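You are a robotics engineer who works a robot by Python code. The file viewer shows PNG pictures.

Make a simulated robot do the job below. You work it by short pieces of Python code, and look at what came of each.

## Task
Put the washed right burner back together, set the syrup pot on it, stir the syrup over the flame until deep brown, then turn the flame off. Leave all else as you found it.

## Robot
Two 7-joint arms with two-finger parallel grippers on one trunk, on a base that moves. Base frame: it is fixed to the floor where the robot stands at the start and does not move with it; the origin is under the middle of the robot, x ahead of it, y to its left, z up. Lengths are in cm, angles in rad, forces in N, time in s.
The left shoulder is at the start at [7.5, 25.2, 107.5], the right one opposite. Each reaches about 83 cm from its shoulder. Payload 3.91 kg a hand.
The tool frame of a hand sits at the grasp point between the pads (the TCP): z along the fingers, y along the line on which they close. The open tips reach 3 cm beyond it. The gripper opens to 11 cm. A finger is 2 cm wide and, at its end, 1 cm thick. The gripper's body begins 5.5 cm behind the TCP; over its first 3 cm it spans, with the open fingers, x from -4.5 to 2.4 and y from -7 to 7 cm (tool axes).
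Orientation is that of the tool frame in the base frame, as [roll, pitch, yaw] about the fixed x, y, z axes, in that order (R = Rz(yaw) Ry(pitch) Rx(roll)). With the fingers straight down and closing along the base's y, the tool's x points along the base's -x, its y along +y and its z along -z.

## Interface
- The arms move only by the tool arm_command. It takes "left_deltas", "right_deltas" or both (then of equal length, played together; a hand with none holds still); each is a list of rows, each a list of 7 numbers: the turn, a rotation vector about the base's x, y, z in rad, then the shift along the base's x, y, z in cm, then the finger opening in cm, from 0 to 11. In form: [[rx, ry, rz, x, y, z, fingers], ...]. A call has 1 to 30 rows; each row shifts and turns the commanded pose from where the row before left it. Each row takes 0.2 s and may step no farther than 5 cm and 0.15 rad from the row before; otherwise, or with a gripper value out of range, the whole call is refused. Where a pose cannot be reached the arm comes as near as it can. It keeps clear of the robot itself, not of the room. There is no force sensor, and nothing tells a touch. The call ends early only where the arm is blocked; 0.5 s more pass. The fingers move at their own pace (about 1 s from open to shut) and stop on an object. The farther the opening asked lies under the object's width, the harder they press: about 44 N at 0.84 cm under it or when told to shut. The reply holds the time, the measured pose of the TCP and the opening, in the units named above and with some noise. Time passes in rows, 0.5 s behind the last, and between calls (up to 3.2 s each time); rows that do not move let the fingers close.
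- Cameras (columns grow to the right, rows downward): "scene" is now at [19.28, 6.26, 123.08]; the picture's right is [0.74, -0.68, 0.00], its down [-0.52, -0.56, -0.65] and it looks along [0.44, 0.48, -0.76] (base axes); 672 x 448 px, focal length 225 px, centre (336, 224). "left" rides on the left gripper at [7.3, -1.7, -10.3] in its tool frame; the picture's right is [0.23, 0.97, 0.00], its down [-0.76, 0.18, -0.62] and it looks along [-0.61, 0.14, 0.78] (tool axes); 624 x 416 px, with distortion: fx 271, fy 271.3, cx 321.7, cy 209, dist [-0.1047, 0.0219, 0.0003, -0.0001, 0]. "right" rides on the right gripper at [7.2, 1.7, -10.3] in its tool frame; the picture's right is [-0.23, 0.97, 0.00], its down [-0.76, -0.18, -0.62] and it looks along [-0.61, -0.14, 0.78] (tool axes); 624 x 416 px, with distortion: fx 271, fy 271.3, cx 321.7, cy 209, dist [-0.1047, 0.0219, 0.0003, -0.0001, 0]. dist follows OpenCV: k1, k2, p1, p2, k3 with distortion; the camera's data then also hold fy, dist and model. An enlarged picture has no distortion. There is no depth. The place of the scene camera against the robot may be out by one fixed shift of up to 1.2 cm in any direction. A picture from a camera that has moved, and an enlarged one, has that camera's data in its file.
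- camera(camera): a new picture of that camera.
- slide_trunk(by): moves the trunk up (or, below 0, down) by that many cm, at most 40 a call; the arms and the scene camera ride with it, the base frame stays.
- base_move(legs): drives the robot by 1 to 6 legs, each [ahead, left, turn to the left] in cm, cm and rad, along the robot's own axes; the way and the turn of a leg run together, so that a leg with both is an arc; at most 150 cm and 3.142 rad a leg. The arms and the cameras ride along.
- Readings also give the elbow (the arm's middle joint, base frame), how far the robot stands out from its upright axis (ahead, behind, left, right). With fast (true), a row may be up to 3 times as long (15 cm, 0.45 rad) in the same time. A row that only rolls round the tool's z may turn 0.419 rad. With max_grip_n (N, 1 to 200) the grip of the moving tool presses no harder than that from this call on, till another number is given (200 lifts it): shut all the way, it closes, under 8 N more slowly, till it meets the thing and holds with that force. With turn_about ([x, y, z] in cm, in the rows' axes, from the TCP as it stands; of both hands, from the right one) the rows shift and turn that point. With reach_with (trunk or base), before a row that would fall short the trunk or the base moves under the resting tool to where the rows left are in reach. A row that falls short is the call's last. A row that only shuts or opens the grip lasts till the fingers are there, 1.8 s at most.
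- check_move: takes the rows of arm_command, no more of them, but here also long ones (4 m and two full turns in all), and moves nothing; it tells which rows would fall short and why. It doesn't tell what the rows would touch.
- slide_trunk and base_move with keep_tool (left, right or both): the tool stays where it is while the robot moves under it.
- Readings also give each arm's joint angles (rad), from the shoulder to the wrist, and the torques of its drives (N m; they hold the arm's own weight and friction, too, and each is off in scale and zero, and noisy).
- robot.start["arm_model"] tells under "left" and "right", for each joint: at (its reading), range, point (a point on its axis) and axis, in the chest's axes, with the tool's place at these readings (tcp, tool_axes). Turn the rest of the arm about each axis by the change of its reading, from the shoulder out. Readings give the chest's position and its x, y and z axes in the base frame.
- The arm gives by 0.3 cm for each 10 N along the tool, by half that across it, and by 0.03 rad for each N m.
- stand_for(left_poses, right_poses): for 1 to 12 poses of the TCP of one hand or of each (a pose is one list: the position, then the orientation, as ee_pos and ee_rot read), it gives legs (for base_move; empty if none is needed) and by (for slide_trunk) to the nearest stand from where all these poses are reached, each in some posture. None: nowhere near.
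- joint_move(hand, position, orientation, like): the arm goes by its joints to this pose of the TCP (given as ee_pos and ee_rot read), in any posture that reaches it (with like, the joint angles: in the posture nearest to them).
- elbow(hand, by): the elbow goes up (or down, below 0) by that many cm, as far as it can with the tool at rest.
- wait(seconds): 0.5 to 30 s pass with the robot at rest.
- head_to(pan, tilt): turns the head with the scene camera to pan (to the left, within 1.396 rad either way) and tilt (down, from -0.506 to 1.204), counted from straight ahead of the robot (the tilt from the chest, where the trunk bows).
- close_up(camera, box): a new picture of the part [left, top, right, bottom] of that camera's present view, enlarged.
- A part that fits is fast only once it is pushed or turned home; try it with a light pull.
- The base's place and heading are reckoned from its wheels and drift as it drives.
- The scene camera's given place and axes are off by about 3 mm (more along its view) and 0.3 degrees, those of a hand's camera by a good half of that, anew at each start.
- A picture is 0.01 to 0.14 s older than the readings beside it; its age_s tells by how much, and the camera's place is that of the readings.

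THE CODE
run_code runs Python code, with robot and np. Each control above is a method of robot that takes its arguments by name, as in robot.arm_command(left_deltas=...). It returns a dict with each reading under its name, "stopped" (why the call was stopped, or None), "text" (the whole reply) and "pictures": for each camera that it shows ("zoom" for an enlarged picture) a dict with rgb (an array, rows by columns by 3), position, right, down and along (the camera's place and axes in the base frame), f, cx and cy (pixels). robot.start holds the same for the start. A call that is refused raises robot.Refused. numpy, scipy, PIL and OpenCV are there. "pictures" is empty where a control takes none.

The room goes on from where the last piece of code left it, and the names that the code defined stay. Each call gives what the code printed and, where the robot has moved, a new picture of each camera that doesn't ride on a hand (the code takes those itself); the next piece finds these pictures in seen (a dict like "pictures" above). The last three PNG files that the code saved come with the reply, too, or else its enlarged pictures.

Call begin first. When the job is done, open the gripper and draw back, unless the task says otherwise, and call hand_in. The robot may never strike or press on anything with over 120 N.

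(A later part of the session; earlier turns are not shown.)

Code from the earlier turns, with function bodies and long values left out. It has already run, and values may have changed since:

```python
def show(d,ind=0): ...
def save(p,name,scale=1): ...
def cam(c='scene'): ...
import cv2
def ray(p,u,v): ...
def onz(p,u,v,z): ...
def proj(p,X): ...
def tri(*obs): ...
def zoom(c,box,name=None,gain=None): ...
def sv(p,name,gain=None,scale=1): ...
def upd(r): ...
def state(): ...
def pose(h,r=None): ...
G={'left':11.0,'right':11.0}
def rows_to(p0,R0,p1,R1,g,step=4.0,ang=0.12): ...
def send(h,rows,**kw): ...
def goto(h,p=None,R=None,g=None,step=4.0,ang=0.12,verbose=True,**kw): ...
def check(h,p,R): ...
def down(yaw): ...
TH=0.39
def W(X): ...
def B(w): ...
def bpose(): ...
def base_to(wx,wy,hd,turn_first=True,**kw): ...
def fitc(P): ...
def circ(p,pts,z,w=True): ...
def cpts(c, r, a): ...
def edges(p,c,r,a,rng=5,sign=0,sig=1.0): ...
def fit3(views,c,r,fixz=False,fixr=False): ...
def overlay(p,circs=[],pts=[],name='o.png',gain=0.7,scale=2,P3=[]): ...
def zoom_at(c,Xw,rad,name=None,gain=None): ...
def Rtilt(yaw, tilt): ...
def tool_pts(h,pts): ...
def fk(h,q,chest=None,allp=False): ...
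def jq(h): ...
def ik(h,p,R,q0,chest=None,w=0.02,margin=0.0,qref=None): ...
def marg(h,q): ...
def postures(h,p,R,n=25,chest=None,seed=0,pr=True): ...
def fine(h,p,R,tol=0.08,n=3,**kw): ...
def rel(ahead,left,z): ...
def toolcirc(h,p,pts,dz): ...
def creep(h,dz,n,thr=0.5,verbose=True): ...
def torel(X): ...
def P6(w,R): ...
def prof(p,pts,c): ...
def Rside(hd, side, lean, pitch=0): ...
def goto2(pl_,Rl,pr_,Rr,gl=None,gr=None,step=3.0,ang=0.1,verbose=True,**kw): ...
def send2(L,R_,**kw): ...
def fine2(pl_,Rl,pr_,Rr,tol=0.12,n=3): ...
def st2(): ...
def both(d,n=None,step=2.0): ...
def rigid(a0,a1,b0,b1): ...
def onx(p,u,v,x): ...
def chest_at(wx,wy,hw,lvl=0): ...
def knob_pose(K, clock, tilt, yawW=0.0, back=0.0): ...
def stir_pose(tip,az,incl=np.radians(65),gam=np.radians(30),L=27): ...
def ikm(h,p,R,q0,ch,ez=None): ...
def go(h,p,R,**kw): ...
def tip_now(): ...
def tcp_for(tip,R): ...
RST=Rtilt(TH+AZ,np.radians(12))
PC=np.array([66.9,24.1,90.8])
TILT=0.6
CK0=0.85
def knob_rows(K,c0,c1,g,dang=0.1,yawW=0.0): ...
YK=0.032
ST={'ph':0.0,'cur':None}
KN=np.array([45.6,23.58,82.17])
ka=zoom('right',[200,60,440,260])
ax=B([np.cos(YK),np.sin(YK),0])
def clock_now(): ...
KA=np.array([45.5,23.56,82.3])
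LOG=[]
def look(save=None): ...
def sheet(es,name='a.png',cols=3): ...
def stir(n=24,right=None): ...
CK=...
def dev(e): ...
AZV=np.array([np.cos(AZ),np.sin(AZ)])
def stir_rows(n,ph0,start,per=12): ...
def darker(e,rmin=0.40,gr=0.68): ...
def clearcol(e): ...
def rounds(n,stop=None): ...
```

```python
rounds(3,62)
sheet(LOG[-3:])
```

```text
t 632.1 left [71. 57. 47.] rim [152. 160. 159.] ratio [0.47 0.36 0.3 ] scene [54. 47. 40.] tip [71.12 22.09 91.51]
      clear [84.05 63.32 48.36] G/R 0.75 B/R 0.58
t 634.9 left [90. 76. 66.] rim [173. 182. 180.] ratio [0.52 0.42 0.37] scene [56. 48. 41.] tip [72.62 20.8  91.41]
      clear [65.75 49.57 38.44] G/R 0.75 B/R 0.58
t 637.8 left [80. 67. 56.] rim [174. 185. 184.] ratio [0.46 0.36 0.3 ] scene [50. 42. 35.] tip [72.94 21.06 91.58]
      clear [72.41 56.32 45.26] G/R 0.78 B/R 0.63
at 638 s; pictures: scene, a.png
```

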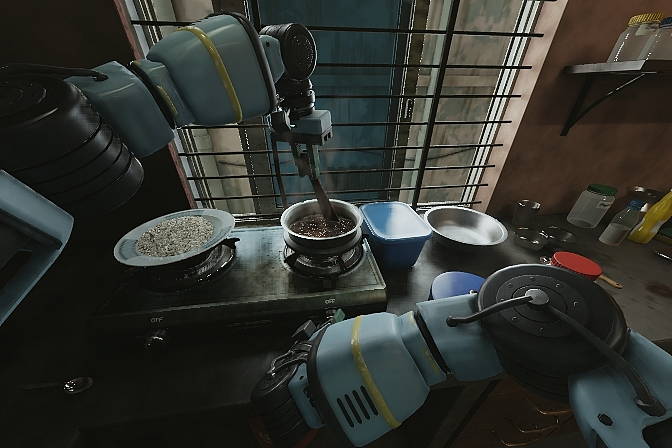

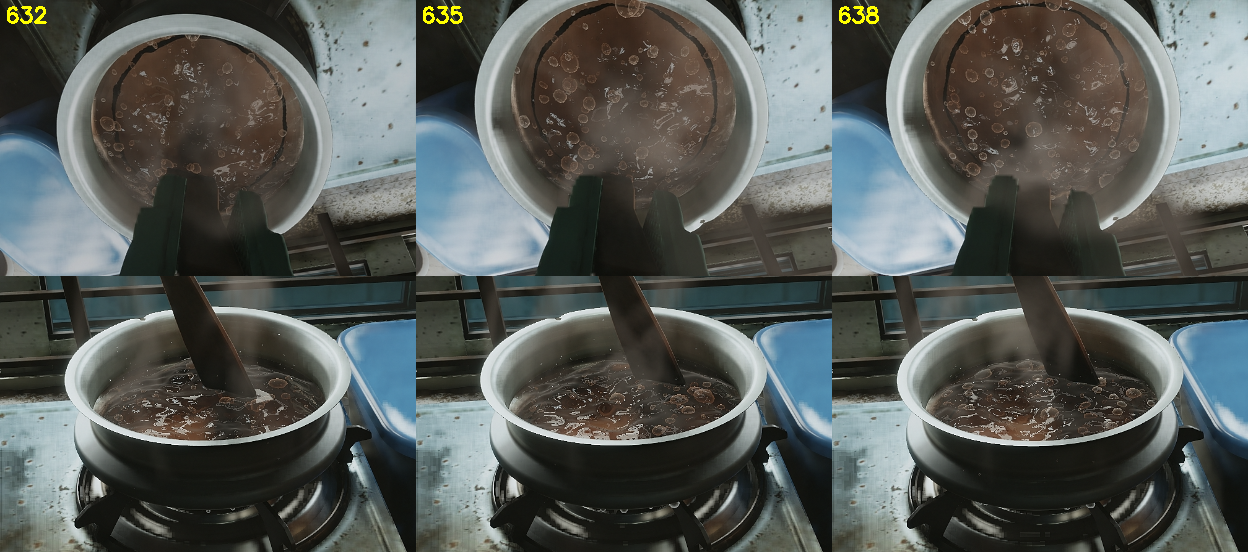

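```python
def patch(e):
    a=cv2.medianBlur(e['zl'],7).astype(float)*175/e['rim'][0]
    yy,xx=np.mgrid[:a.shape[0],:a.shape[1]]
    far=e['tip'][0]>72 if 'tip' in e else True
    out=[]
    for cx,cy in [(215,110),(395,110),(250,60),(360,55)]:
        m=(xx-cx)**2+(yy-cy)**2<18**2; px=a[m]; k=px[:,2]<=np.percentile(px[:,2],40); out.append(np.median(px[k],axis=0))
    return np.array(out)
idx=[i for i,e in enumerate(LOG) if e['t']>555]
sel=[i for j,i in enumerate(idx) if j%3!=2]
for i in sel:
    P=patch(LOG[i]); print(LOG[i]['t'],*[p_.round() for p_ in P],' mean',P.mean(0).round())
T=[LOG[i]['zl'][0:300,120:500] for i in sel[-11::2]]
sv(np.vstack([np.hstack(T[:3]),np.hstack(T[3:6])]),'a.png')
```

```text
556.8 [95. 85. 73.] [117. 108.  93.] [100.  92.  79.] [103.  94.  80.]  mean [104.  94.  81.]
559.6 [87. 78. 67.] [116. 106.  92.] [98. 90. 78.] [120. 111.  97.]  mean [105.  96.  83.]
565.3 [113. 104.  91.] [116. 106.  91.] [113. 104.  91.] [98. 88. 75.]  mean [110. 100.  87.]
568.2 [87. 78. 68.] [122. 112.  96.] [95. 87. 75.] [125. 115. 100.]  mean [107.  98.  85.]
574.0 [108.  99.  87.] [112. 102.  88.] [103.  95.  81.] [108.  98.  86.]  mean [108.  98.  86.]
576.9 [108.  99.  87.] [126. 115. 102.] [105.  96.  84.] [119. 109.  96.]  mean [115. 105.  92.]
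582.6 [98. 89. 77.] [120. 111.  96.] [105.  96.  84.] [108.  98.  84.]  mean [108.  99.  85.]
585.5 [105.  96.  85.] [134. 123. 109.] [109. 102.  90.] [138. 128. 112.]  mean [121. 112.  99.]
591.2 [120. 111. 100.] [123. 113. 100.] [116. 108.  96.] [107.  97.  84.]  mean [116. 107.  95.]
594.5 [113. 105.  94.] [117. 107.  92.] [102.  94.  81.] [106.  97.  83.]  mean [110. 101.  87.]
600.3 [106.  96.  86.] [119. 110.  95.] [102.  93.  80.] [107.  98.  87.]  mean [108.  99.  87.]
603.2 [102.  90.  77.] [121. 110.  96.] [99. 90. 77.] [112. 104.  92.]  mean [109.  98.  85.]
609.0 [90. 76. 63.] [111.  97.  80.] [81. 67. 53.] [99. 85. 69.]  mean [95. 81. 66.]
611.9 [95. 80. 66.] [111.  96.  81.] [96. 82. 68.] [100.  88.  76.]  mean [101.  86.  73.]
617.7 [99. 85. 73.] [102.  83.  65.] [94. 79. 65.] [90. 73. 56.]  mean [97. 80. 64.]
620.6 [94. 80. 68.] [99. 78. 61.] [89. 73. 60.] [90. 71. 57.]  mean [93. 75. 61.]
626.4 [73. 56. 44.] [84. 61. 44.] [82. 65. 51.] [79. 62. 48.]  mean [80. 61. 47.]
629.3 [88. 71. 59.] [106.  83.  66.] [85. 68. 54.] [105.  87.  73.]  mean [96. 77. 63.]
634.9 [76. 58. 46.] [98. 77. 63.] [66. 45. 32.] [78. 58. 45.]  mean [79. 59. 46.]
637.8 [76. 56. 44.] [100.  81.  68.] [71. 50. 37.] [86. 67. 54.]  mean [83. 64. 51.]
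at 638 s; pictures: a.png
```

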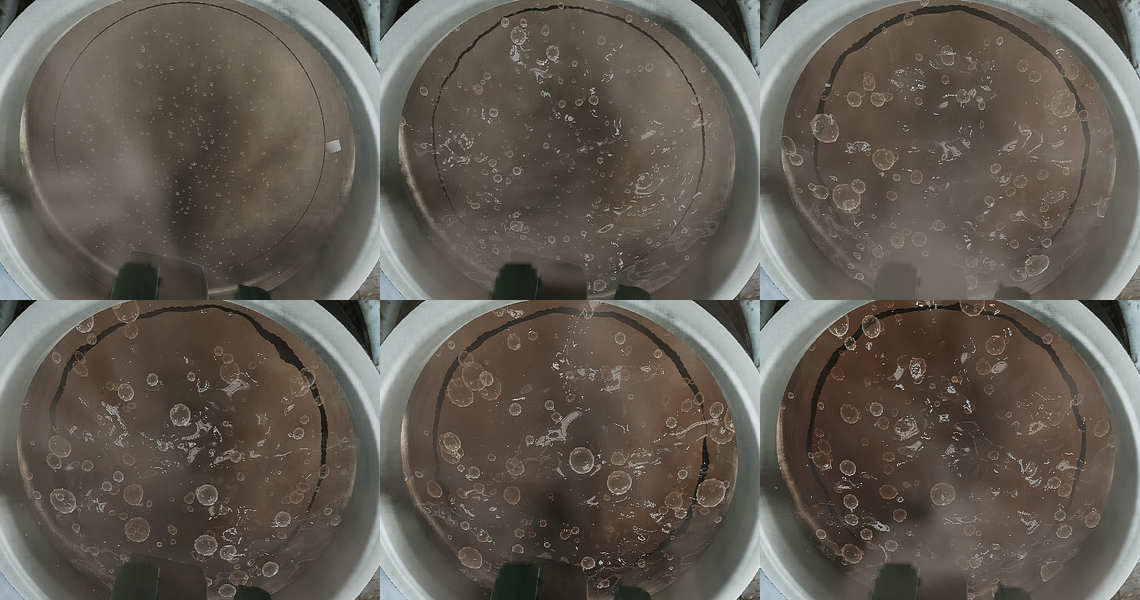

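```python
def darkest(e):
    a=cv2.medianBlur(e['zl'],7).astype(float)*175/e['rim'][0]
    yy,xx=np.mgrid[:a.shape[0],:a.shape[1]]
    m=(((xx-305)/150)**2+((yy-135)/105)**2<1)&(np.abs(xx-315)>40)
    px=a[m]; sat=(px[:,0]-px[:,2])/px[:,0]; k=sat>np.percentile(sat,90)
    return np.median(px[k],axis=0)
for i in range(2):
    stir(12); e=look()
for e in LOG[-17:]: c=darkest(e); print(e['t'],c.round(),'G/R %.2f B/R %.2f'%(c[1]/c[0],c[2]/c[0]))
sv(np.vstack([np.hstack([LOG[-2]['zl'],LOG[-1]['zl']]),np.hstack([LOG[-2]['zs'][:414,:624],LOG[-1]['zs'][:414,:624]])]),'a.png')
```

```text
t 640.8 left [65. 49. 40.] rim [161.  171.  170.5] ratio [0.4  0.29 0.23] scene [46. 40. 33.] tip [70.73 22.06 91.55]
t 643.6 left [61. 43. 34.] rim [178. 187. 186.] ratio [0.34 0.23 0.18] scene [60. 50. 42.] tip [72.87 20.71 91.7 ]
597.3 [113. 101.  86.] G/R 0.89 B/R 0.76
600.3 [100.  88.  75.] G/R 0.88 B/R 0.75
603.2 [95. 83. 70.] G/R 0.87 B/R 0.74
606.2 [104.  88.  71.] G/R 0.85 B/R 0.69
609.0 [85. 70. 56.] G/R 0.83 B/R 0.66
611.9 [96. 81. 67.] G/R 0.84 B/R 0.70
614.7 [89. 70. 55.] G/R 0.79 B/R 0.62
617.7 [90. 73. 58.] G/R 0.80 B/R 0.64
620.6 [95. 75. 59.] G/R 0.79 B/R 0.62
623.5 [88. 68. 51.] G/R 0.77 B/R 0.59
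626.4 [84. 61. 45.] G/R 0.73 B/R 0.54
629.3 [97. 74. 58.] G/R 0.76 B/R 0.60
632.1 [84. 62. 46.] G/R 0.74 B/R 0.55
634.9 [68. 48. 35.] G/R 0.70 B/R 0.52
637.8 [73. 52. 39.] G/R 0.71 B/R 0.53
640.8 [73. 49. 36.] G/R 0.67 B/R 0.49
643.6 [54. 35. 26.] G/R 0.65 B/R 0.47
at 644 s; pictures: scene, a.png
```

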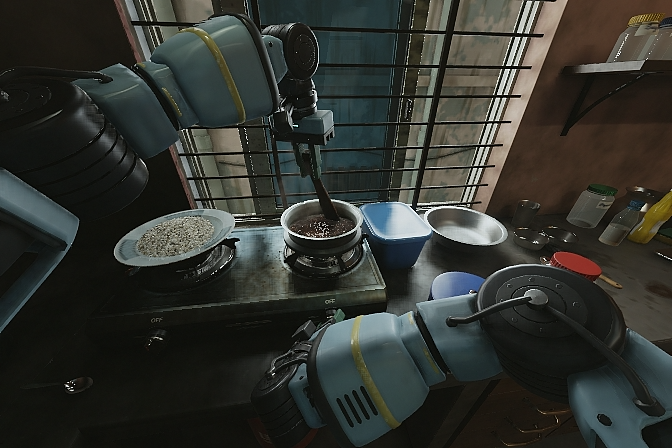

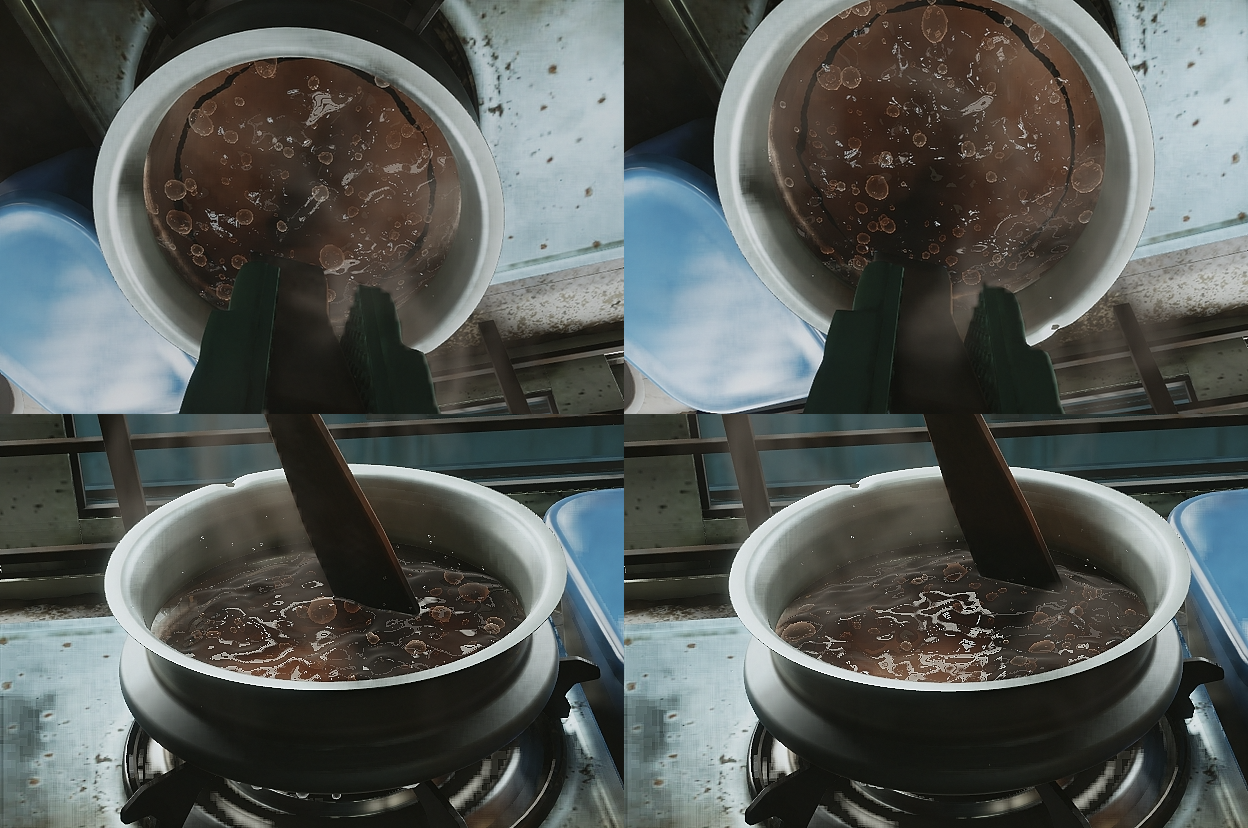

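```python
for i in range(2):
    stir(12); e=look(); c=darkest(e); print('    ',c.round(),'G/R %.2f B/R %.2f'%(c[1]/c[0],c[2]/c[0]),*[p_.round() for p_ in patch(e)])
sv(np.vstack([np.hstack([LOG[-2]['zl'],LOG[-1]['zl']]),np.hstack([LOG[-2]['zs'][:414,:624],LOG[-1]['zs'][:414,:624]])]),'a.png')
```

```text
t 646.6 left [71. 58. 46.] rim [164. 173. 172.] ratio [0.43 0.34 0.27] scene [55. 48. 41.] tip [72.82 20.81 91.75]
     [78. 52. 38.] G/R 0.67 B/R 0.49 [94. 78. 67.] [80. 55. 43.] [77. 59. 47.] [70. 48. 37.]
t 649.6 left [56. 39. 30.] rim [151.  160.5 160.5] ratio [0.37 0.24 0.19] scene [50. 44. 38.] tip [70.81 21.78 91.67]
     [71. 43. 29.] G/R 0.61 B/R 0.41 [76. 51. 39.] [68. 43. 29.] [72. 49. 35.] [114. 122. 117.]
at 650 s; pictures: scene, a.png
```

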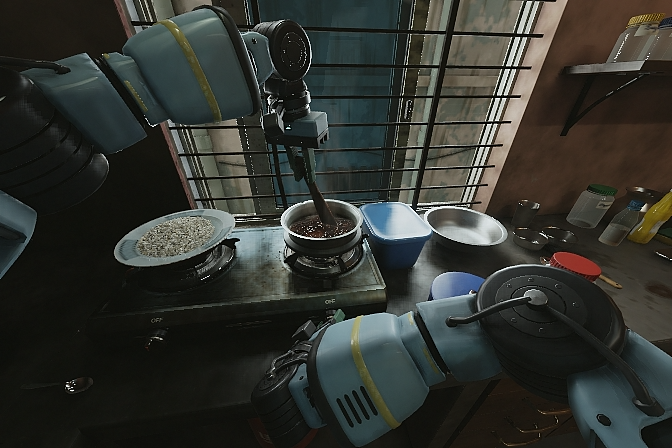

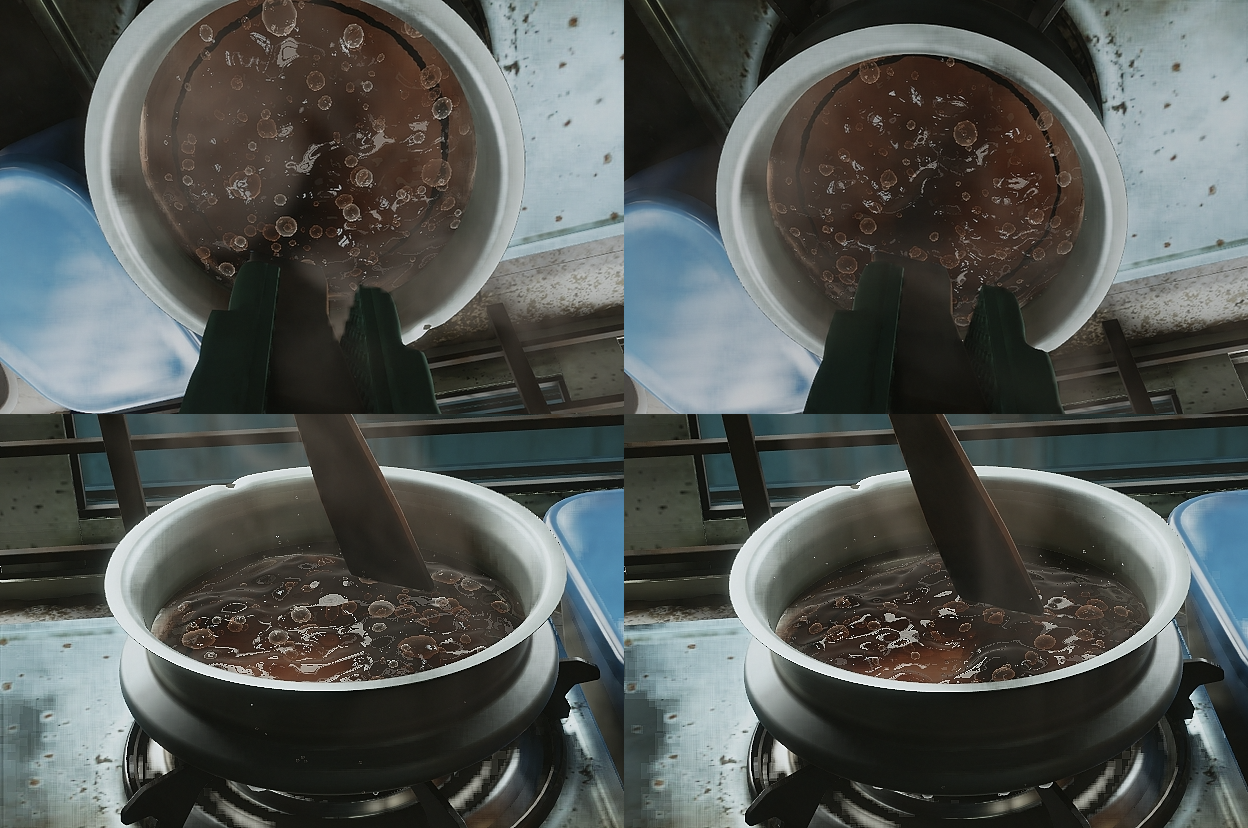

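```python
OFFROWS=knob_rows(KA,CK,CK0+0.02,0.0,dang=0.135,yawW=YK)
for i in range(2):
    stir(12); e=look(); c=darkest(e); print('    ',c.round(),'G/R %.2f B/R %.2f'%(c[1]/c[0],c[2]/c[0]),*[p_.round() for p_ in patch(e)])
print(len(OFFROWS),robot.check_move(right_deltas=OFFROWS)['text'])
sv(np.vstack([np.hstack([LOG[-2]['zl'],LOG[-1]['zl']]),np.hstack([LOG[-2]['zs'][:414,:624],LOG[-1]['zs'][:414,:624]])]),'a.png')
```

```text
t 652.4 left [51. 33. 24.] rim [166. 176. 174.] ratio [0.31 0.19 0.14] scene [46. 41. 35.] tip [72.68 20.93 91.67]
     [69. 41. 28.] G/R 0.60 B/R 0.42 [66. 45. 35.] [73. 43. 30.] [55. 34. 24.] [65. 40. 27.]
t 655.3 left [68. 53. 45.] rim [177. 187. 185.] ratio [0.38 0.28 0.24] scene [52. 45. 38.] tip [72.81 20.85 91.69]
     [75. 46. 34.] G/R 0.62 B/R 0.45 [77. 60. 49.] [76. 49. 38.] [77. 58. 47.] [87. 69. 59.]
12 every row is in reach
at 655 s; pictures: scene, a.png
```

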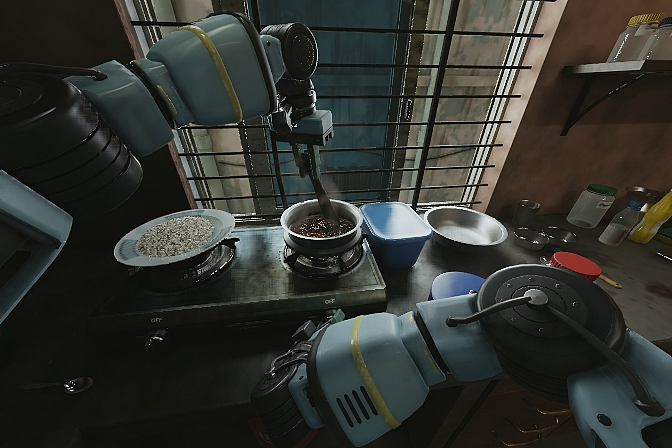

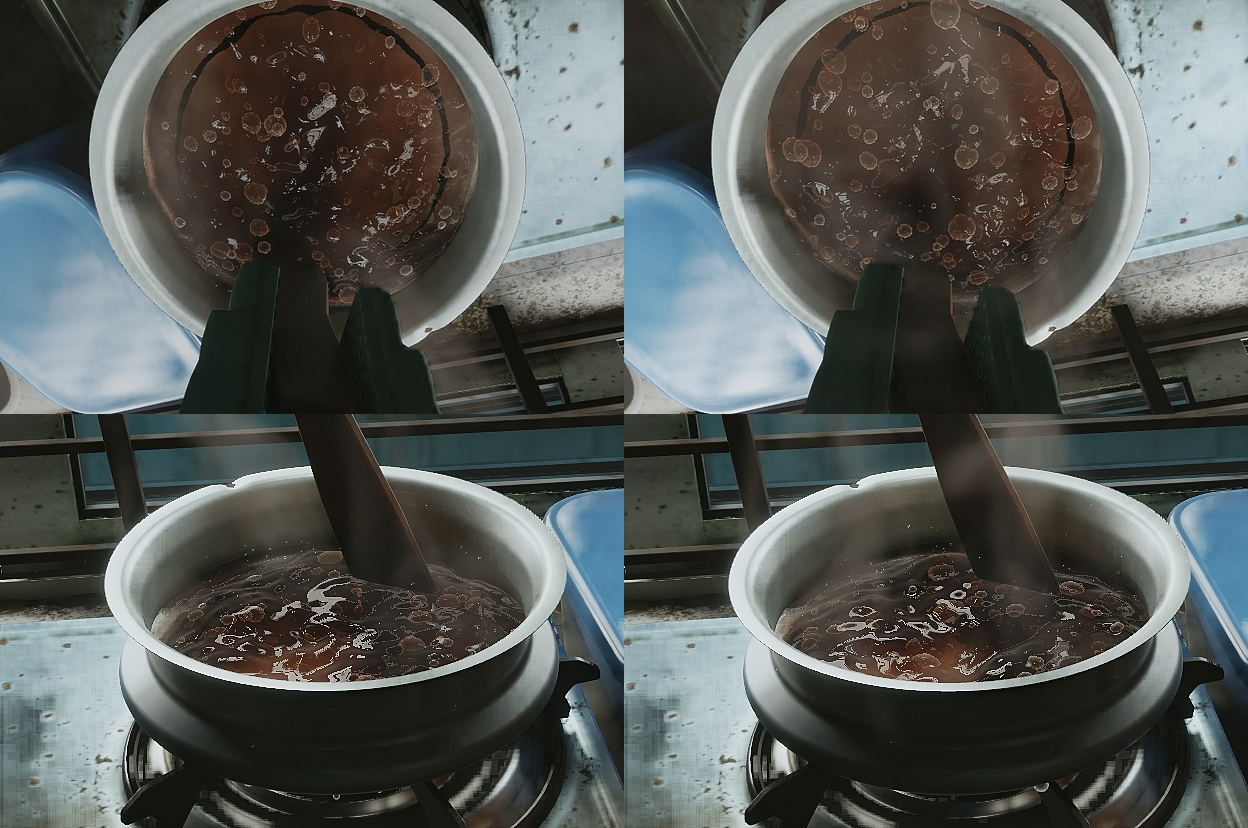

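```python
stir(12); e=look()
def lit(e):
    a=cv2.medianBlur(e['zs'],5).astype(float)[205:268,215:340].reshape(-1,3)
    s=a[:,0]-a[:,2]; k=s>=np.percentile(s,93); return np.median(a[k],axis=0)
for e in LOG[-20:]:
    c=lit(e); d=darkest(e); print(e['t'],c,'G/R %.2f B/R %.2f'%(c[1]/c[0],c[2]/c[0]),'| left',d.round(),'%.2f'%(d[1]/d[0]))
sv(np.hstack([LOG[-1]['zl'],LOG[-1]['zs'][:414,:624]]),'a.png')
```

```text
t 658.1 left [70. 56. 46.] rim [161.5 172.  171. ] ratio [0.43 0.33 0.27] scene [52. 44. 38.] tip [71.16 21.89 91.57]
603.2 [135. 116.  95.] G/R 0.86 B/R 0.70 | left [95. 83. 70.] 0.87
606.2 [133. 113.  89.] G/R 0.85 B/R 0.67 | left [104.  88.  71.] 0.85
609.0 [133. 109.  85.] G/R 0.82 B/R 0.64 | left [85. 70. 56.] 0.83
611.9 [121.  97.  73.] G/R 0.80 B/R 0.60 | left [96. 81. 67.] 0.84
614.7 [116.  90.  66.] G/R 0.78 B/R 0.57 | left [89. 70. 55.] 0.79
617.7 [108.  83.  61.] G/R 0.77 B/R 0.56 | left [90. 73. 58.] 0.80
620.6 [129. 107.  87.] G/R 0.83 B/R 0.67 | left [95. 75. 59.] 0.79
623.5 [110.  81.  59.] G/R 0.74 B/R 0.54 | left [88. 68. 51.] 0.77
626.4 [110.  78.  56.] G/R 0.71 B/R 0.51 | left [84. 61. 45.] 0.73
629.3 [108.  82.  62.] G/R 0.76 B/R 0.57 | left [97. 74. 58.] 0.76
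632.1 [102.  70.  49.] G/R 0.69 B/R 0.48 | left [84. 62. 46.] 0.74
634.9 [104.  73.  53.] G/R 0.70 B/R 0.51 | left [68. 48. 35.] 0.70
637.8 [110.  79.  58.] G/R 0.72 B/R 0.53 | left [73. 52. 39.] 0.71
640.8 [97. 62. 42.] G/R 0.64 B/R 0.43 | left [73. 49. 36.] 0.67
643.6 [112.  82.  62.] G/R 0.73 B/R 0.55 | left [54. 35. 26.] 0.65
646.6 [96. 62. 45.] G/R 0.65 B/R 0.47 | left [78. 52. 38.] 0.67
649.6 [97. 61. 42.] G/R 0.63 B/R 0.43 | left [71. 43. 29.] 0.61
652.4 [85. 48. 32.] G/R 0.56 B/R 0.38 | left [69. 41. 28.] 0.60
655.3 [94. 58. 40.] G/R 0.62 B/R 0.43 | left [75. 46. 34.] 0.62
658.1 [84. 45. 29.] G/R 0.54 B/R 0.35 | left [68. 42. 29.] 0.62
at 658 s; pictures: scene, a.png
```

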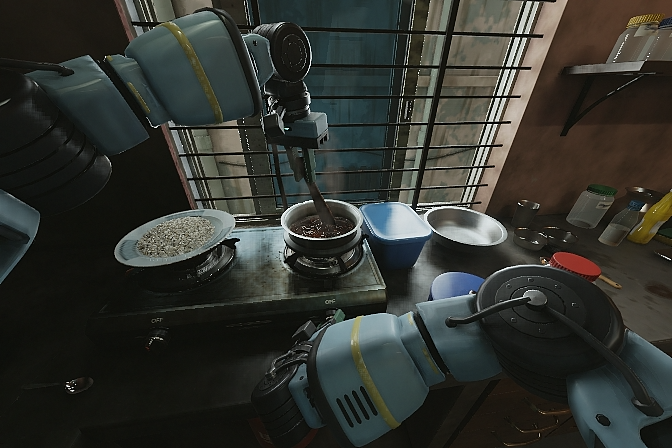

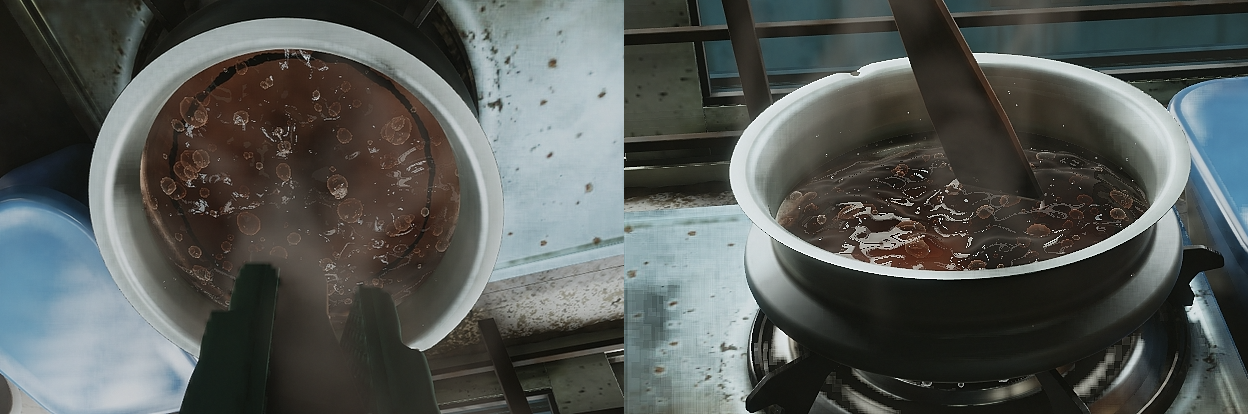

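```python
for i in range(2):
    stir(12); e=look()
    c=lit(e); d=darkest(e); print(e['t'],c,'G/R %.2f B/R %.2f'%(c[1]/c[0],c[2]/c[0]),'| left',d.round(),'%.2f'%(d[1]/d[0]),*[p_.round() for p_ in patch(e)])
sv(np.vstack([np.hstack([LOG[-2]['zl'],LOG[-1]['zl']]),np.hstack([LOG[-2]['zs'][:414,:624],LOG[-1]['zs'][:414,:624]])]),'a.png')
```

```text
t 661.1 left [74. 60. 51.] rim [170.5 179.  177.5] ratio [0.43 0.34 0.29] scene [48. 40. 35.] tip [72.81 20.93 91.75]
661.1 [82. 47. 34.] G/R 0.57 B/R 0.41 | left [69. 47. 36.] 0.69 [72. 53. 43.] [85. 66. 55.] [64. 42. 32.] [71. 47. 37.]
t 664.0 left [50. 37. 30.] rim [155. 163. 162.] ratio [0.32 0.23 0.19] scene [59. 53. 46.] tip [72.59 20.68 91.55]
664.0 [91. 59. 45.] G/R 0.65 B/R 0.49 | left [54. 32. 23.] 0.58 [52. 30. 21.] [70. 47. 37.] [62. 40. 29.] [63. 42. 32.]
at 664 s; pictures: scene, a.png
```

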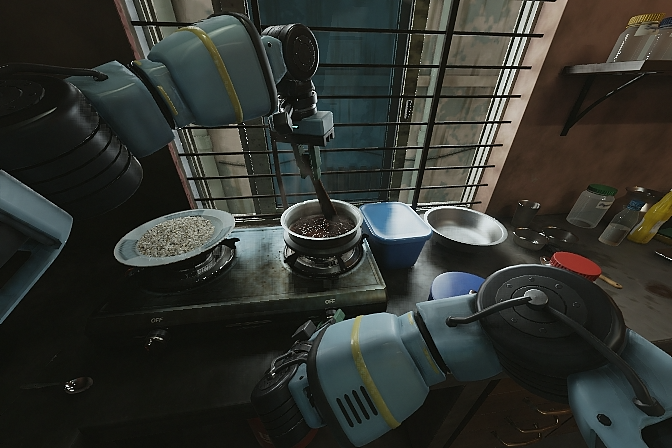

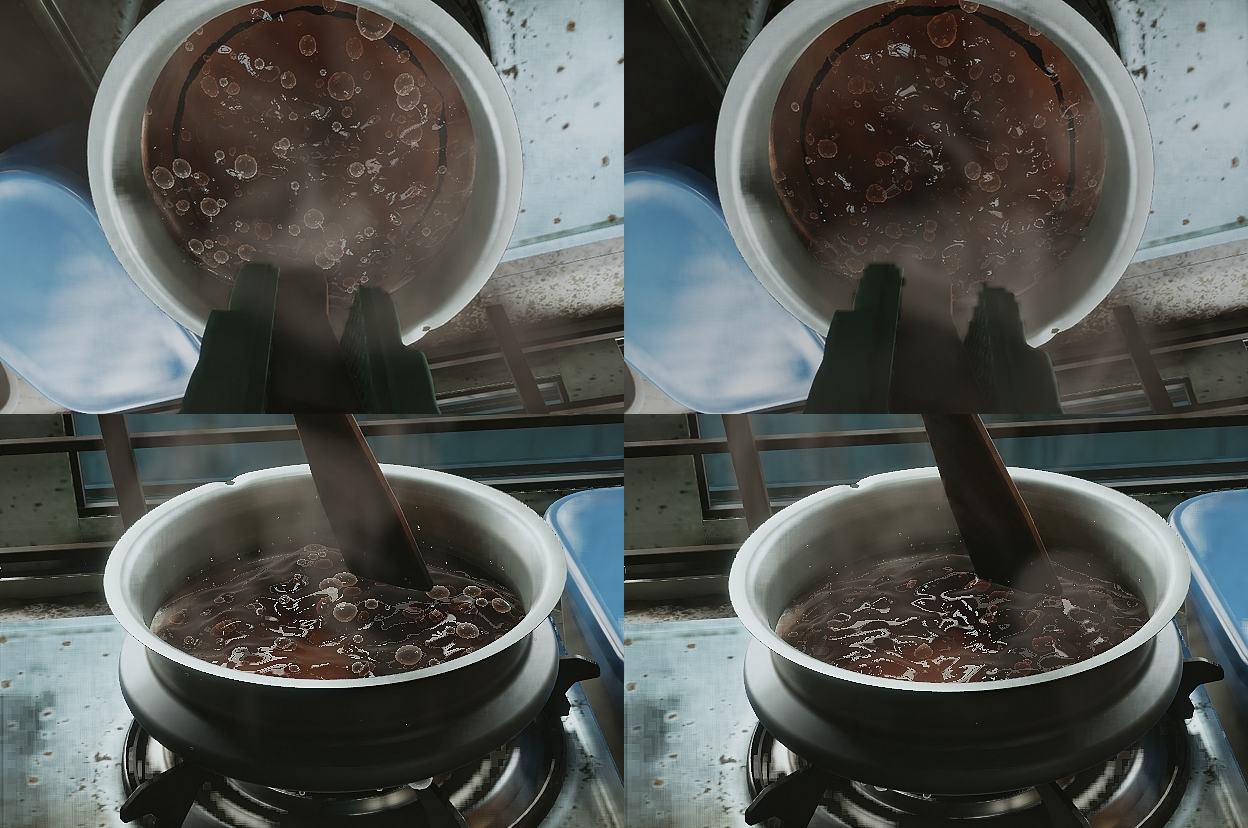

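```python
r=stir(12,right=OFFROWS); CK=CK0+0.02; T_OFF=r['t']
print(clock_now(),W(pose('right')[0]),r['right_joint torques'],r['right_gripper_width'])
ke=zoom('right',[200,60,440,260])
for i in range(3):
    stir(12); e=look()
    c=lit(e); d=darkest(e); print(e['t'],c,'G/R %.2f B/R %.2f'%(c[1]/c[0],c[2]/c[0]),'| left',d.round(),'%.2f'%(d[1]/d[0]),*[p_.round() for p_ in patch(e)])
sheet(LOG[-3:])
sv(np.hstack([ka['rgb'],ke['rgb']]),'b.png',0.7)
```

```text
0.8501760897417961 [43.71 22.5  83.26] [15.91, 0.96, 7.52, -0.94, -0.31, -0.55, 0.61] 4.25
t 669.9 left [95. 83. 65.] rim [186. 194. 194.] ratio [0.51 0.43 0.34] scene [73. 68. 58.] tip [72.99 20.6  91.53]
669.9 [90. 77. 59.] G/R 0.86 B/R 0.66 | left [117. 103.  72.] 0.88 [102.  89.  72.] [113.  99.  72.] [99. 88. 66.] [119. 103.  74.]
t 673.6 left [83. 71. 52.] rim [166. 175. 174.] ratio [0.5  0.41 0.3 ] scene [72. 66. 55.] tip [72.76 20.72 91.74]
673.6 [87. 75. 57.] G/R 0.86 B/R 0.66 | left [96. 80. 55.] 0.84 [102.  90.  70.] [105.  90.  62.] [98. 85. 62.] [91. 77. 55.]
t 676.4 left [82. 70. 52.] rim [160.5 170.  168.5] ratio [0.51 0.41 0.31] scene [70. 65. 54.] tip [70.68 22.08 91.42]
676.4 [104.  87.  61.] G/R 0.84 B/R 0.59 | left [100.  85.  60.] 0.85 [114. 101.  74.] [99. 84. 61.] [112. 100.  74.] [125. 134. 129.]
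at 677 s; pictures: scene, a.png, b.png
```

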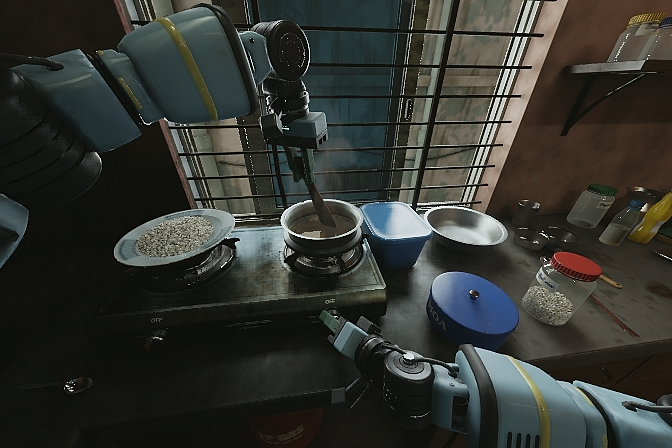

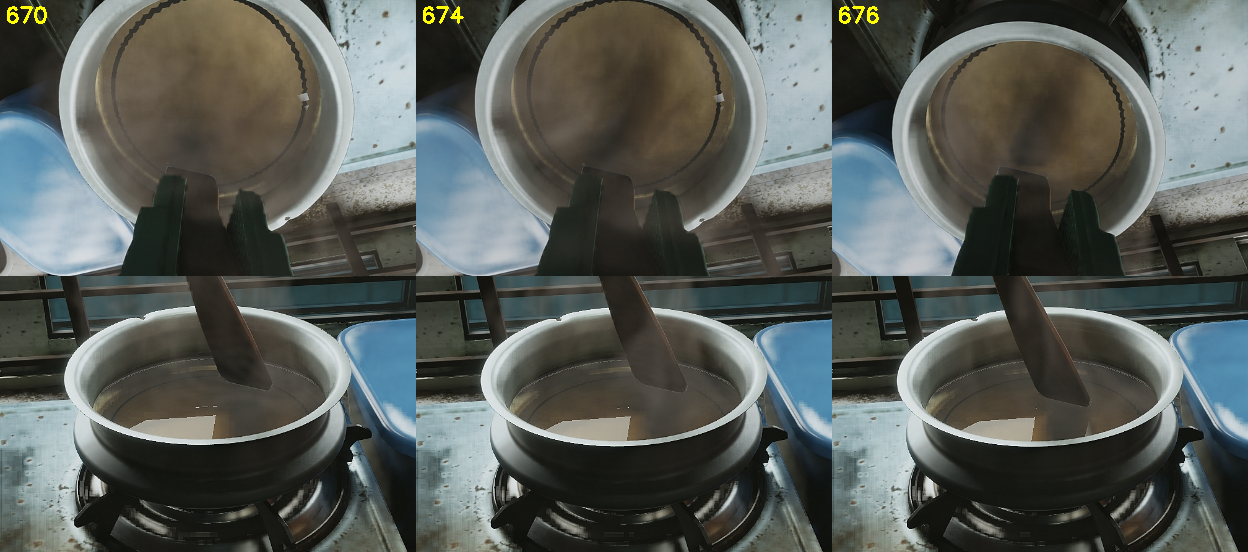

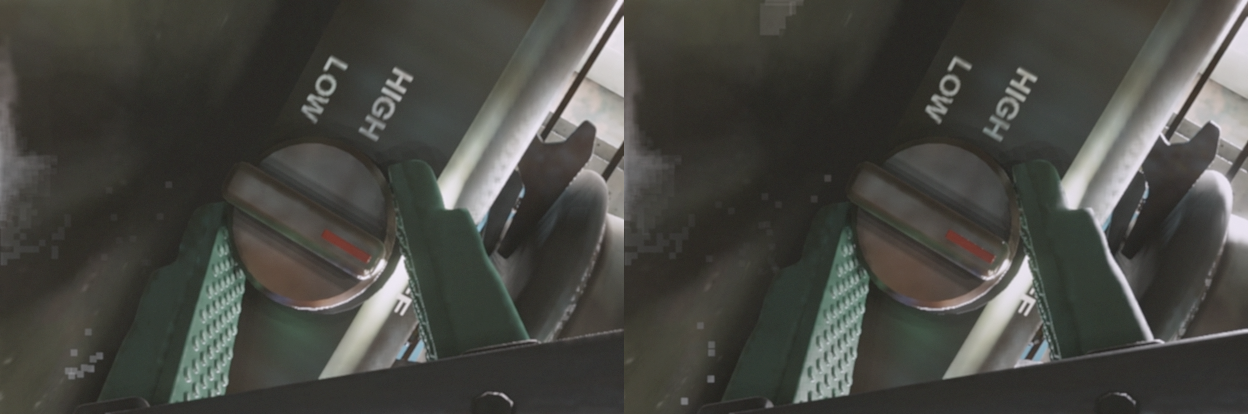

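```python
r=upd(robot.wait(seconds=4)); e=look(); L0=len(LOG)
for i in range(5):
    rows=[[0,0,0,*B(np.r_[-AZV*4.5,0]),0],[0,0,0,*B(np.r_[-AZV*4.5,0]),0],[0,0,0,*B(np.r_[AZV*4.5,0]),0],[0,0,0,*B(np.r_[AZV*4.5,0]),0]] if i%2==0 else None
    if rows: send('left',rows)
    else: stir(12)
    e=look()
sheet(LOG[-6:])
```

```text
t 680.5 left [89. 76. 53.] rim [173. 184. 183.] ratio [0.51 0.41 0.29] scene [69. 64. 52.] tip [70.67 22.11 91.49]
t 681.9 left [93. 80. 62.] rim [166.  176.  175.5] ratio [0.56 0.45 0.35] scene [78. 72. 62.] tip [70.55 22.01 91.46]
t 684.9 left [92. 81. 65.] rim [176. 183. 182.] ratio [0.52 0.44 0.36] scene [73. 69. 60.] tip [72.92 20.71 91.6 ]
t 686.3 left [91. 80. 64.] rim [177. 185. 183.] ratio [0.51 0.43 0.35] scene [74. 69. 60.] tip [72.87 21.04 91.62]
t 689.3 left [87. 75. 59.] rim [180. 189. 189.] ratio [0.48 0.4  0.31] scene [71. 67. 57.] tip [72.61 20.82 91.45]
t 690.7 left [83. 71. 54.] rim [166.5 176.  175. ] ratio [0.5  0.4  0.31] scene [70. 66. 56.] tip [72.59 20.83 91.47]
at 691 s; pictures: scene, a.png
```

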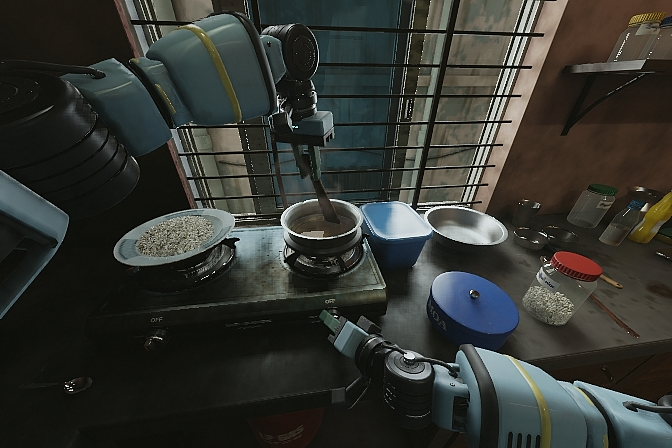

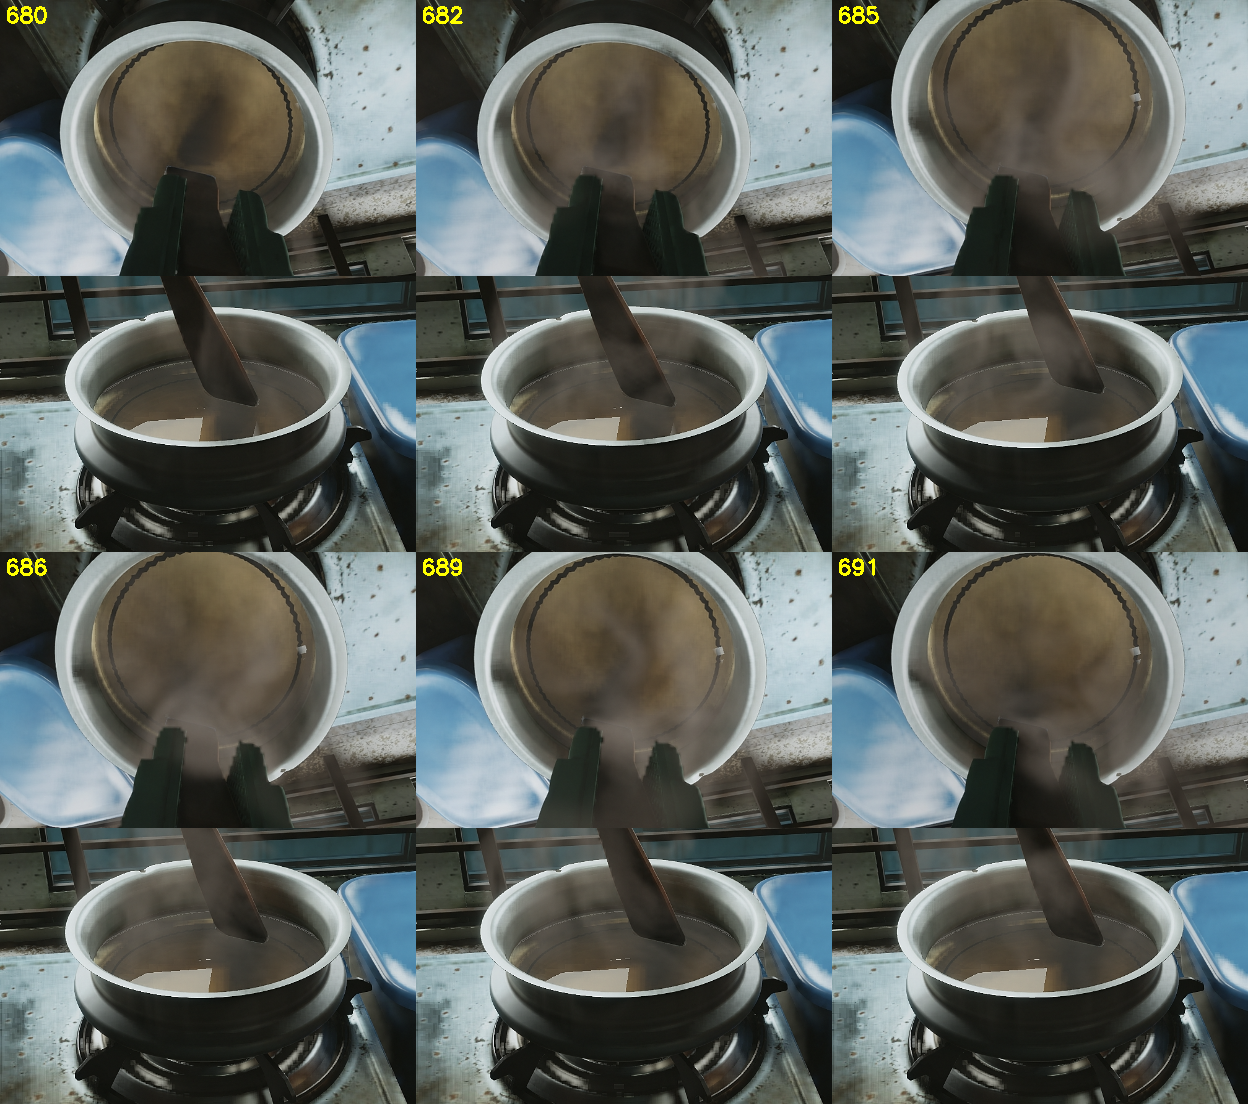

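```python
ST['cur']=tip_now()
ONROWS=knob_rows(KA,CK,-0.74,0.0,dang=0.135,yawW=YK)
t=robot.check_move(right_deltas=ONROWS)['text']; print(len(ONROWS),t)
if 'every row' in t:
    r=stir(12,right=ONROWS); CK=-0.74
    e1_=look(); kf=zoom('right',[240,170,400,277]); e2_=look()
    r=stir(12,right=OFFROWS); CK=CK0+0.02
    print(clock_now(),r['t'])
    e3_=look()
    sheet(LOG[-3:]); sv(np.hstack([e2_['zl'],kf['rgb']]),'b.png')
    for e in (e1_,e2_,e3_): print(lit(e),darkest(e).round(),*[p_.round() for p_ in patch(e)])
```

```text
12 every row is in reach
t 693.7 left [59. 46. 40.] rim [164.5 173.  172.5] ratio [0.36 0.27 0.23] scene [50. 44. 38.] tip [71.11 22.06 91.77]
t 693.7 left [57. 43. 37.] rim [152.5 162.5 161.5] ratio [0.37 0.26 0.23] scene [50. 44. 38.] tip [71.11 22.06 91.77]
0.8592547884559063 697.1
t 697.1 left [82. 71. 57.] rim [159. 167. 166.] ratio [0.52 0.43 0.34] scene [71. 67. 58.] tip [73.1  21.   91.84]
[90. 59. 46.] [66. 40. 31.] [64. 39. 31.] [66. 40. 31.] [62. 38. 30.] [101. 105. 101.]
[89. 59. 46.] [65. 40. 30.] [63. 40. 32.] [59. 38. 30.] [61. 38. 29.] [83. 88. 82.]
[91. 79. 61.] [97. 84. 59.] [97. 84. 63.] [111.  98.  73.] [94. 80. 58.] [98. 84. 61.]
at 697 s; pictures: scene, a.png, b.png
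```

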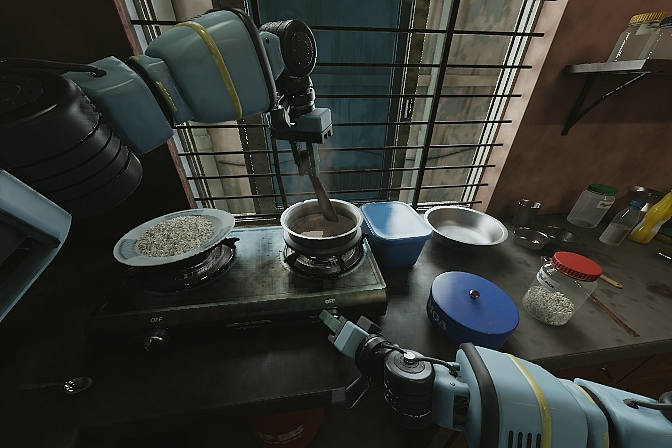

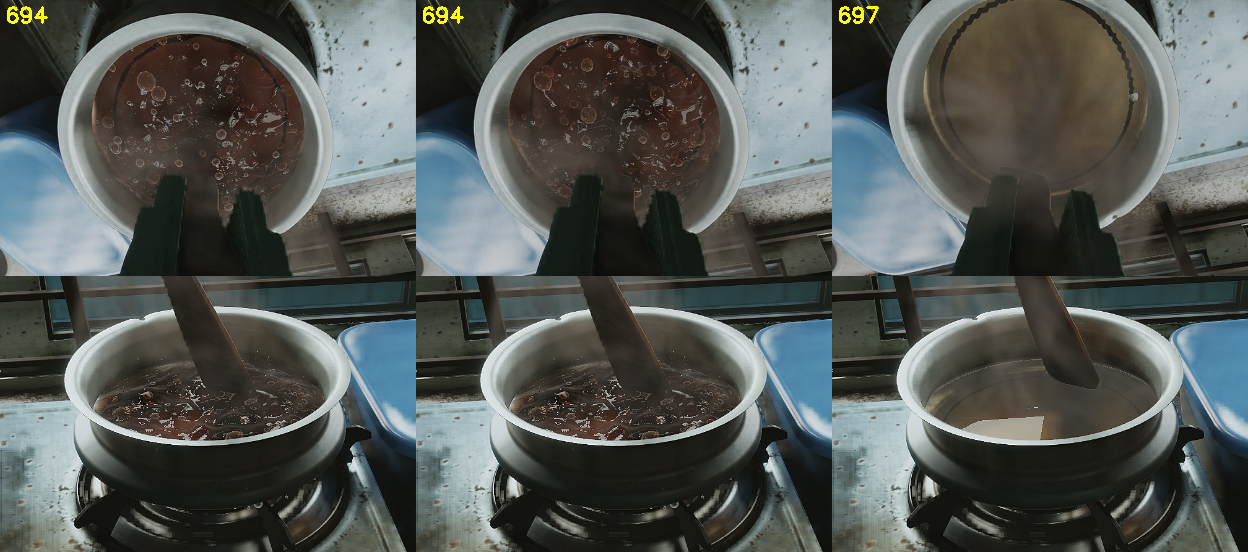

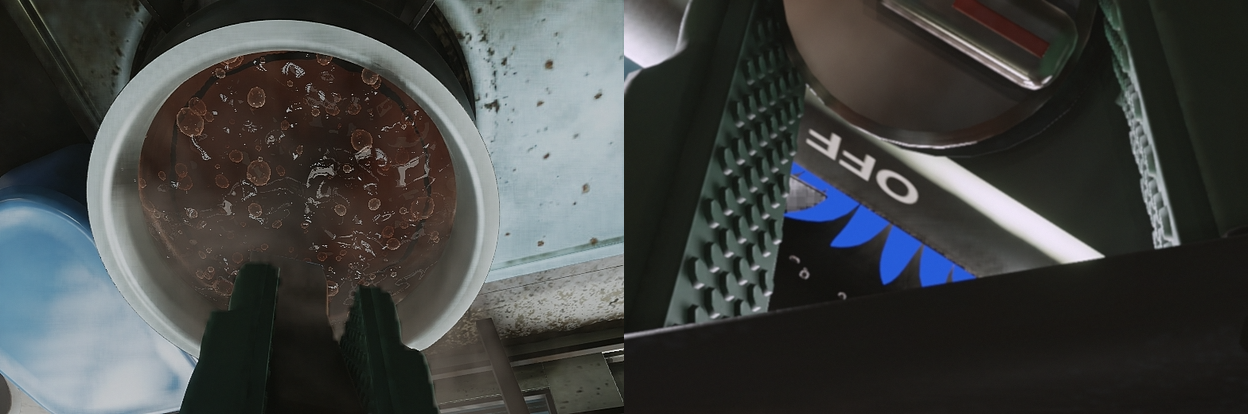

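```python
r=send('right',knob_rows(KA,CK,CK-0.008,0.0,yawW=YK))
G['right']=6.5
r=send('right',[[0]*6+[6.5]]); print(r['right_gripper_width'])
r=send('right',[[0,0,0,*(-ax*1.5),6.5]]*3)
p,R=knob_pose(KN+[-6,0,3.5],0.0,TILT,YK); go('right',p,R,step=2)
go('left',tcp_for([PC[0]+1,PC[1],91.7],RST),RST,step=2)
go('left',tcp_for([PC[0]+1,PC[1],96],RST),RST,step=1)
r=upd(robot.wait(seconds=6))
kg=cam('right'); sv(kg,'a.png',0.8,1.5)
zoom_at('right',[66.8,24,89],8,'b.png',0.8)
zoom_at('scene',[62,24,91],17,'c.png',0.8)
```

```text
6.44
right at [25.96 36.1  87.09] err [0.11 0.05 0.06] ang err 0.001 g 6.44 t 701.3
left at [ 40.8   49.78 113.07] err [-0.13  0.18 -0.08] ang err 0.006 g 2.07 t 702.3
left at [ 40.98  49.38 117.57] err [ 0.05 -0.22  0.12] ang err 0.004 g 2.07 t 703.9
at 710 s; pictures: scene, a.png, b.png, c.png
```

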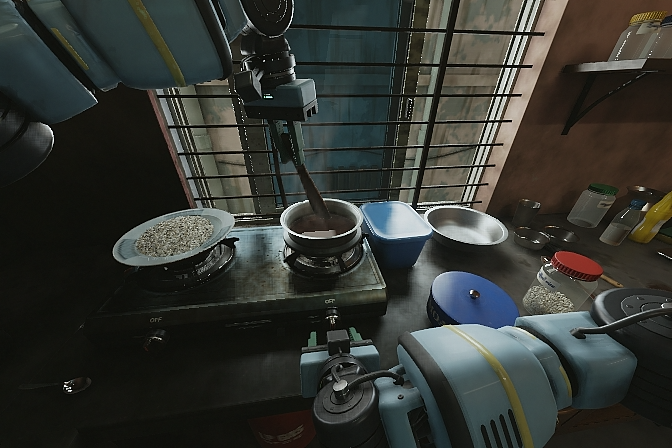

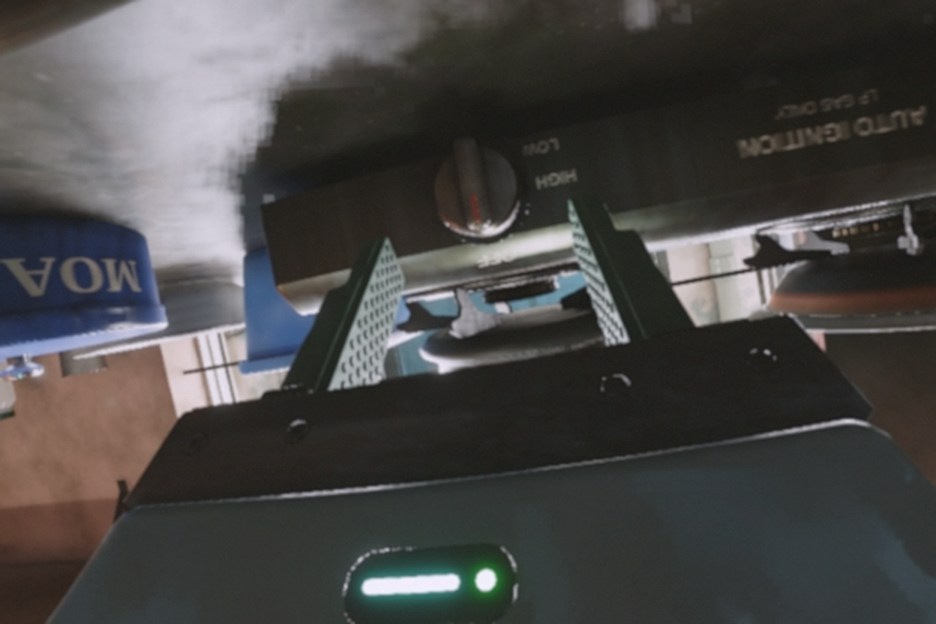

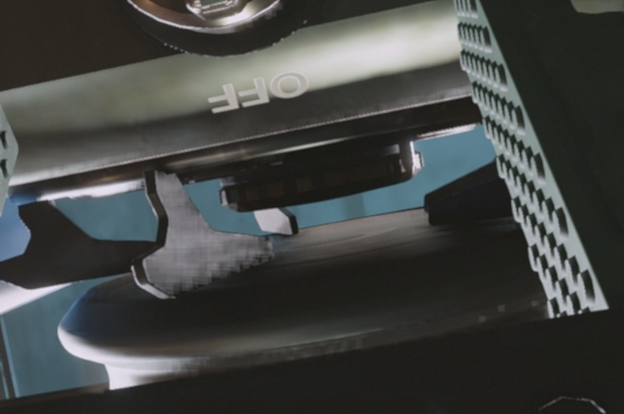

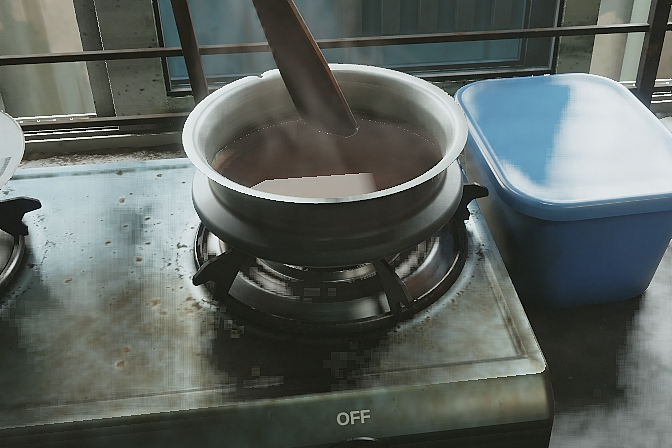

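```python
zoom('left',[170,20,470,220],'a.png')
go('right',B([34,10,96]),Rtilt(TH+0.1,0.55),step=3)
go('right',B([34,0,104]),Rtilt(TH,0.2),step=3,g=11)
go('left',tcp_for([67.5,25,102.5],RST),RST,step=2); print(tip_now())
r=upd(robot.wait(seconds=4))
zoom('left',[195,30,420,180],'b.png')
zoom_at('scene',[66,24,97],14,'c.png',0.8)
```

```text
right at [27.41 22.27 96.13] err [-0.24  0.09  0.13] ang err 0.008 g 6.44 t 711.7
right at [ 31.6   13.25 103.8 ] err [ 0.15  0.32 -0.2 ] ang err 0.004 g 10.99 t 713.2
left at [ 40.03  50.28 124.04] err [-0.19 -0.    0.09] ang err 0.008 g 2.07 t 715.1
[ 67.32  25.16 102.56]
at 719 s; pictures: scene, a.png, b.png, c.png
```

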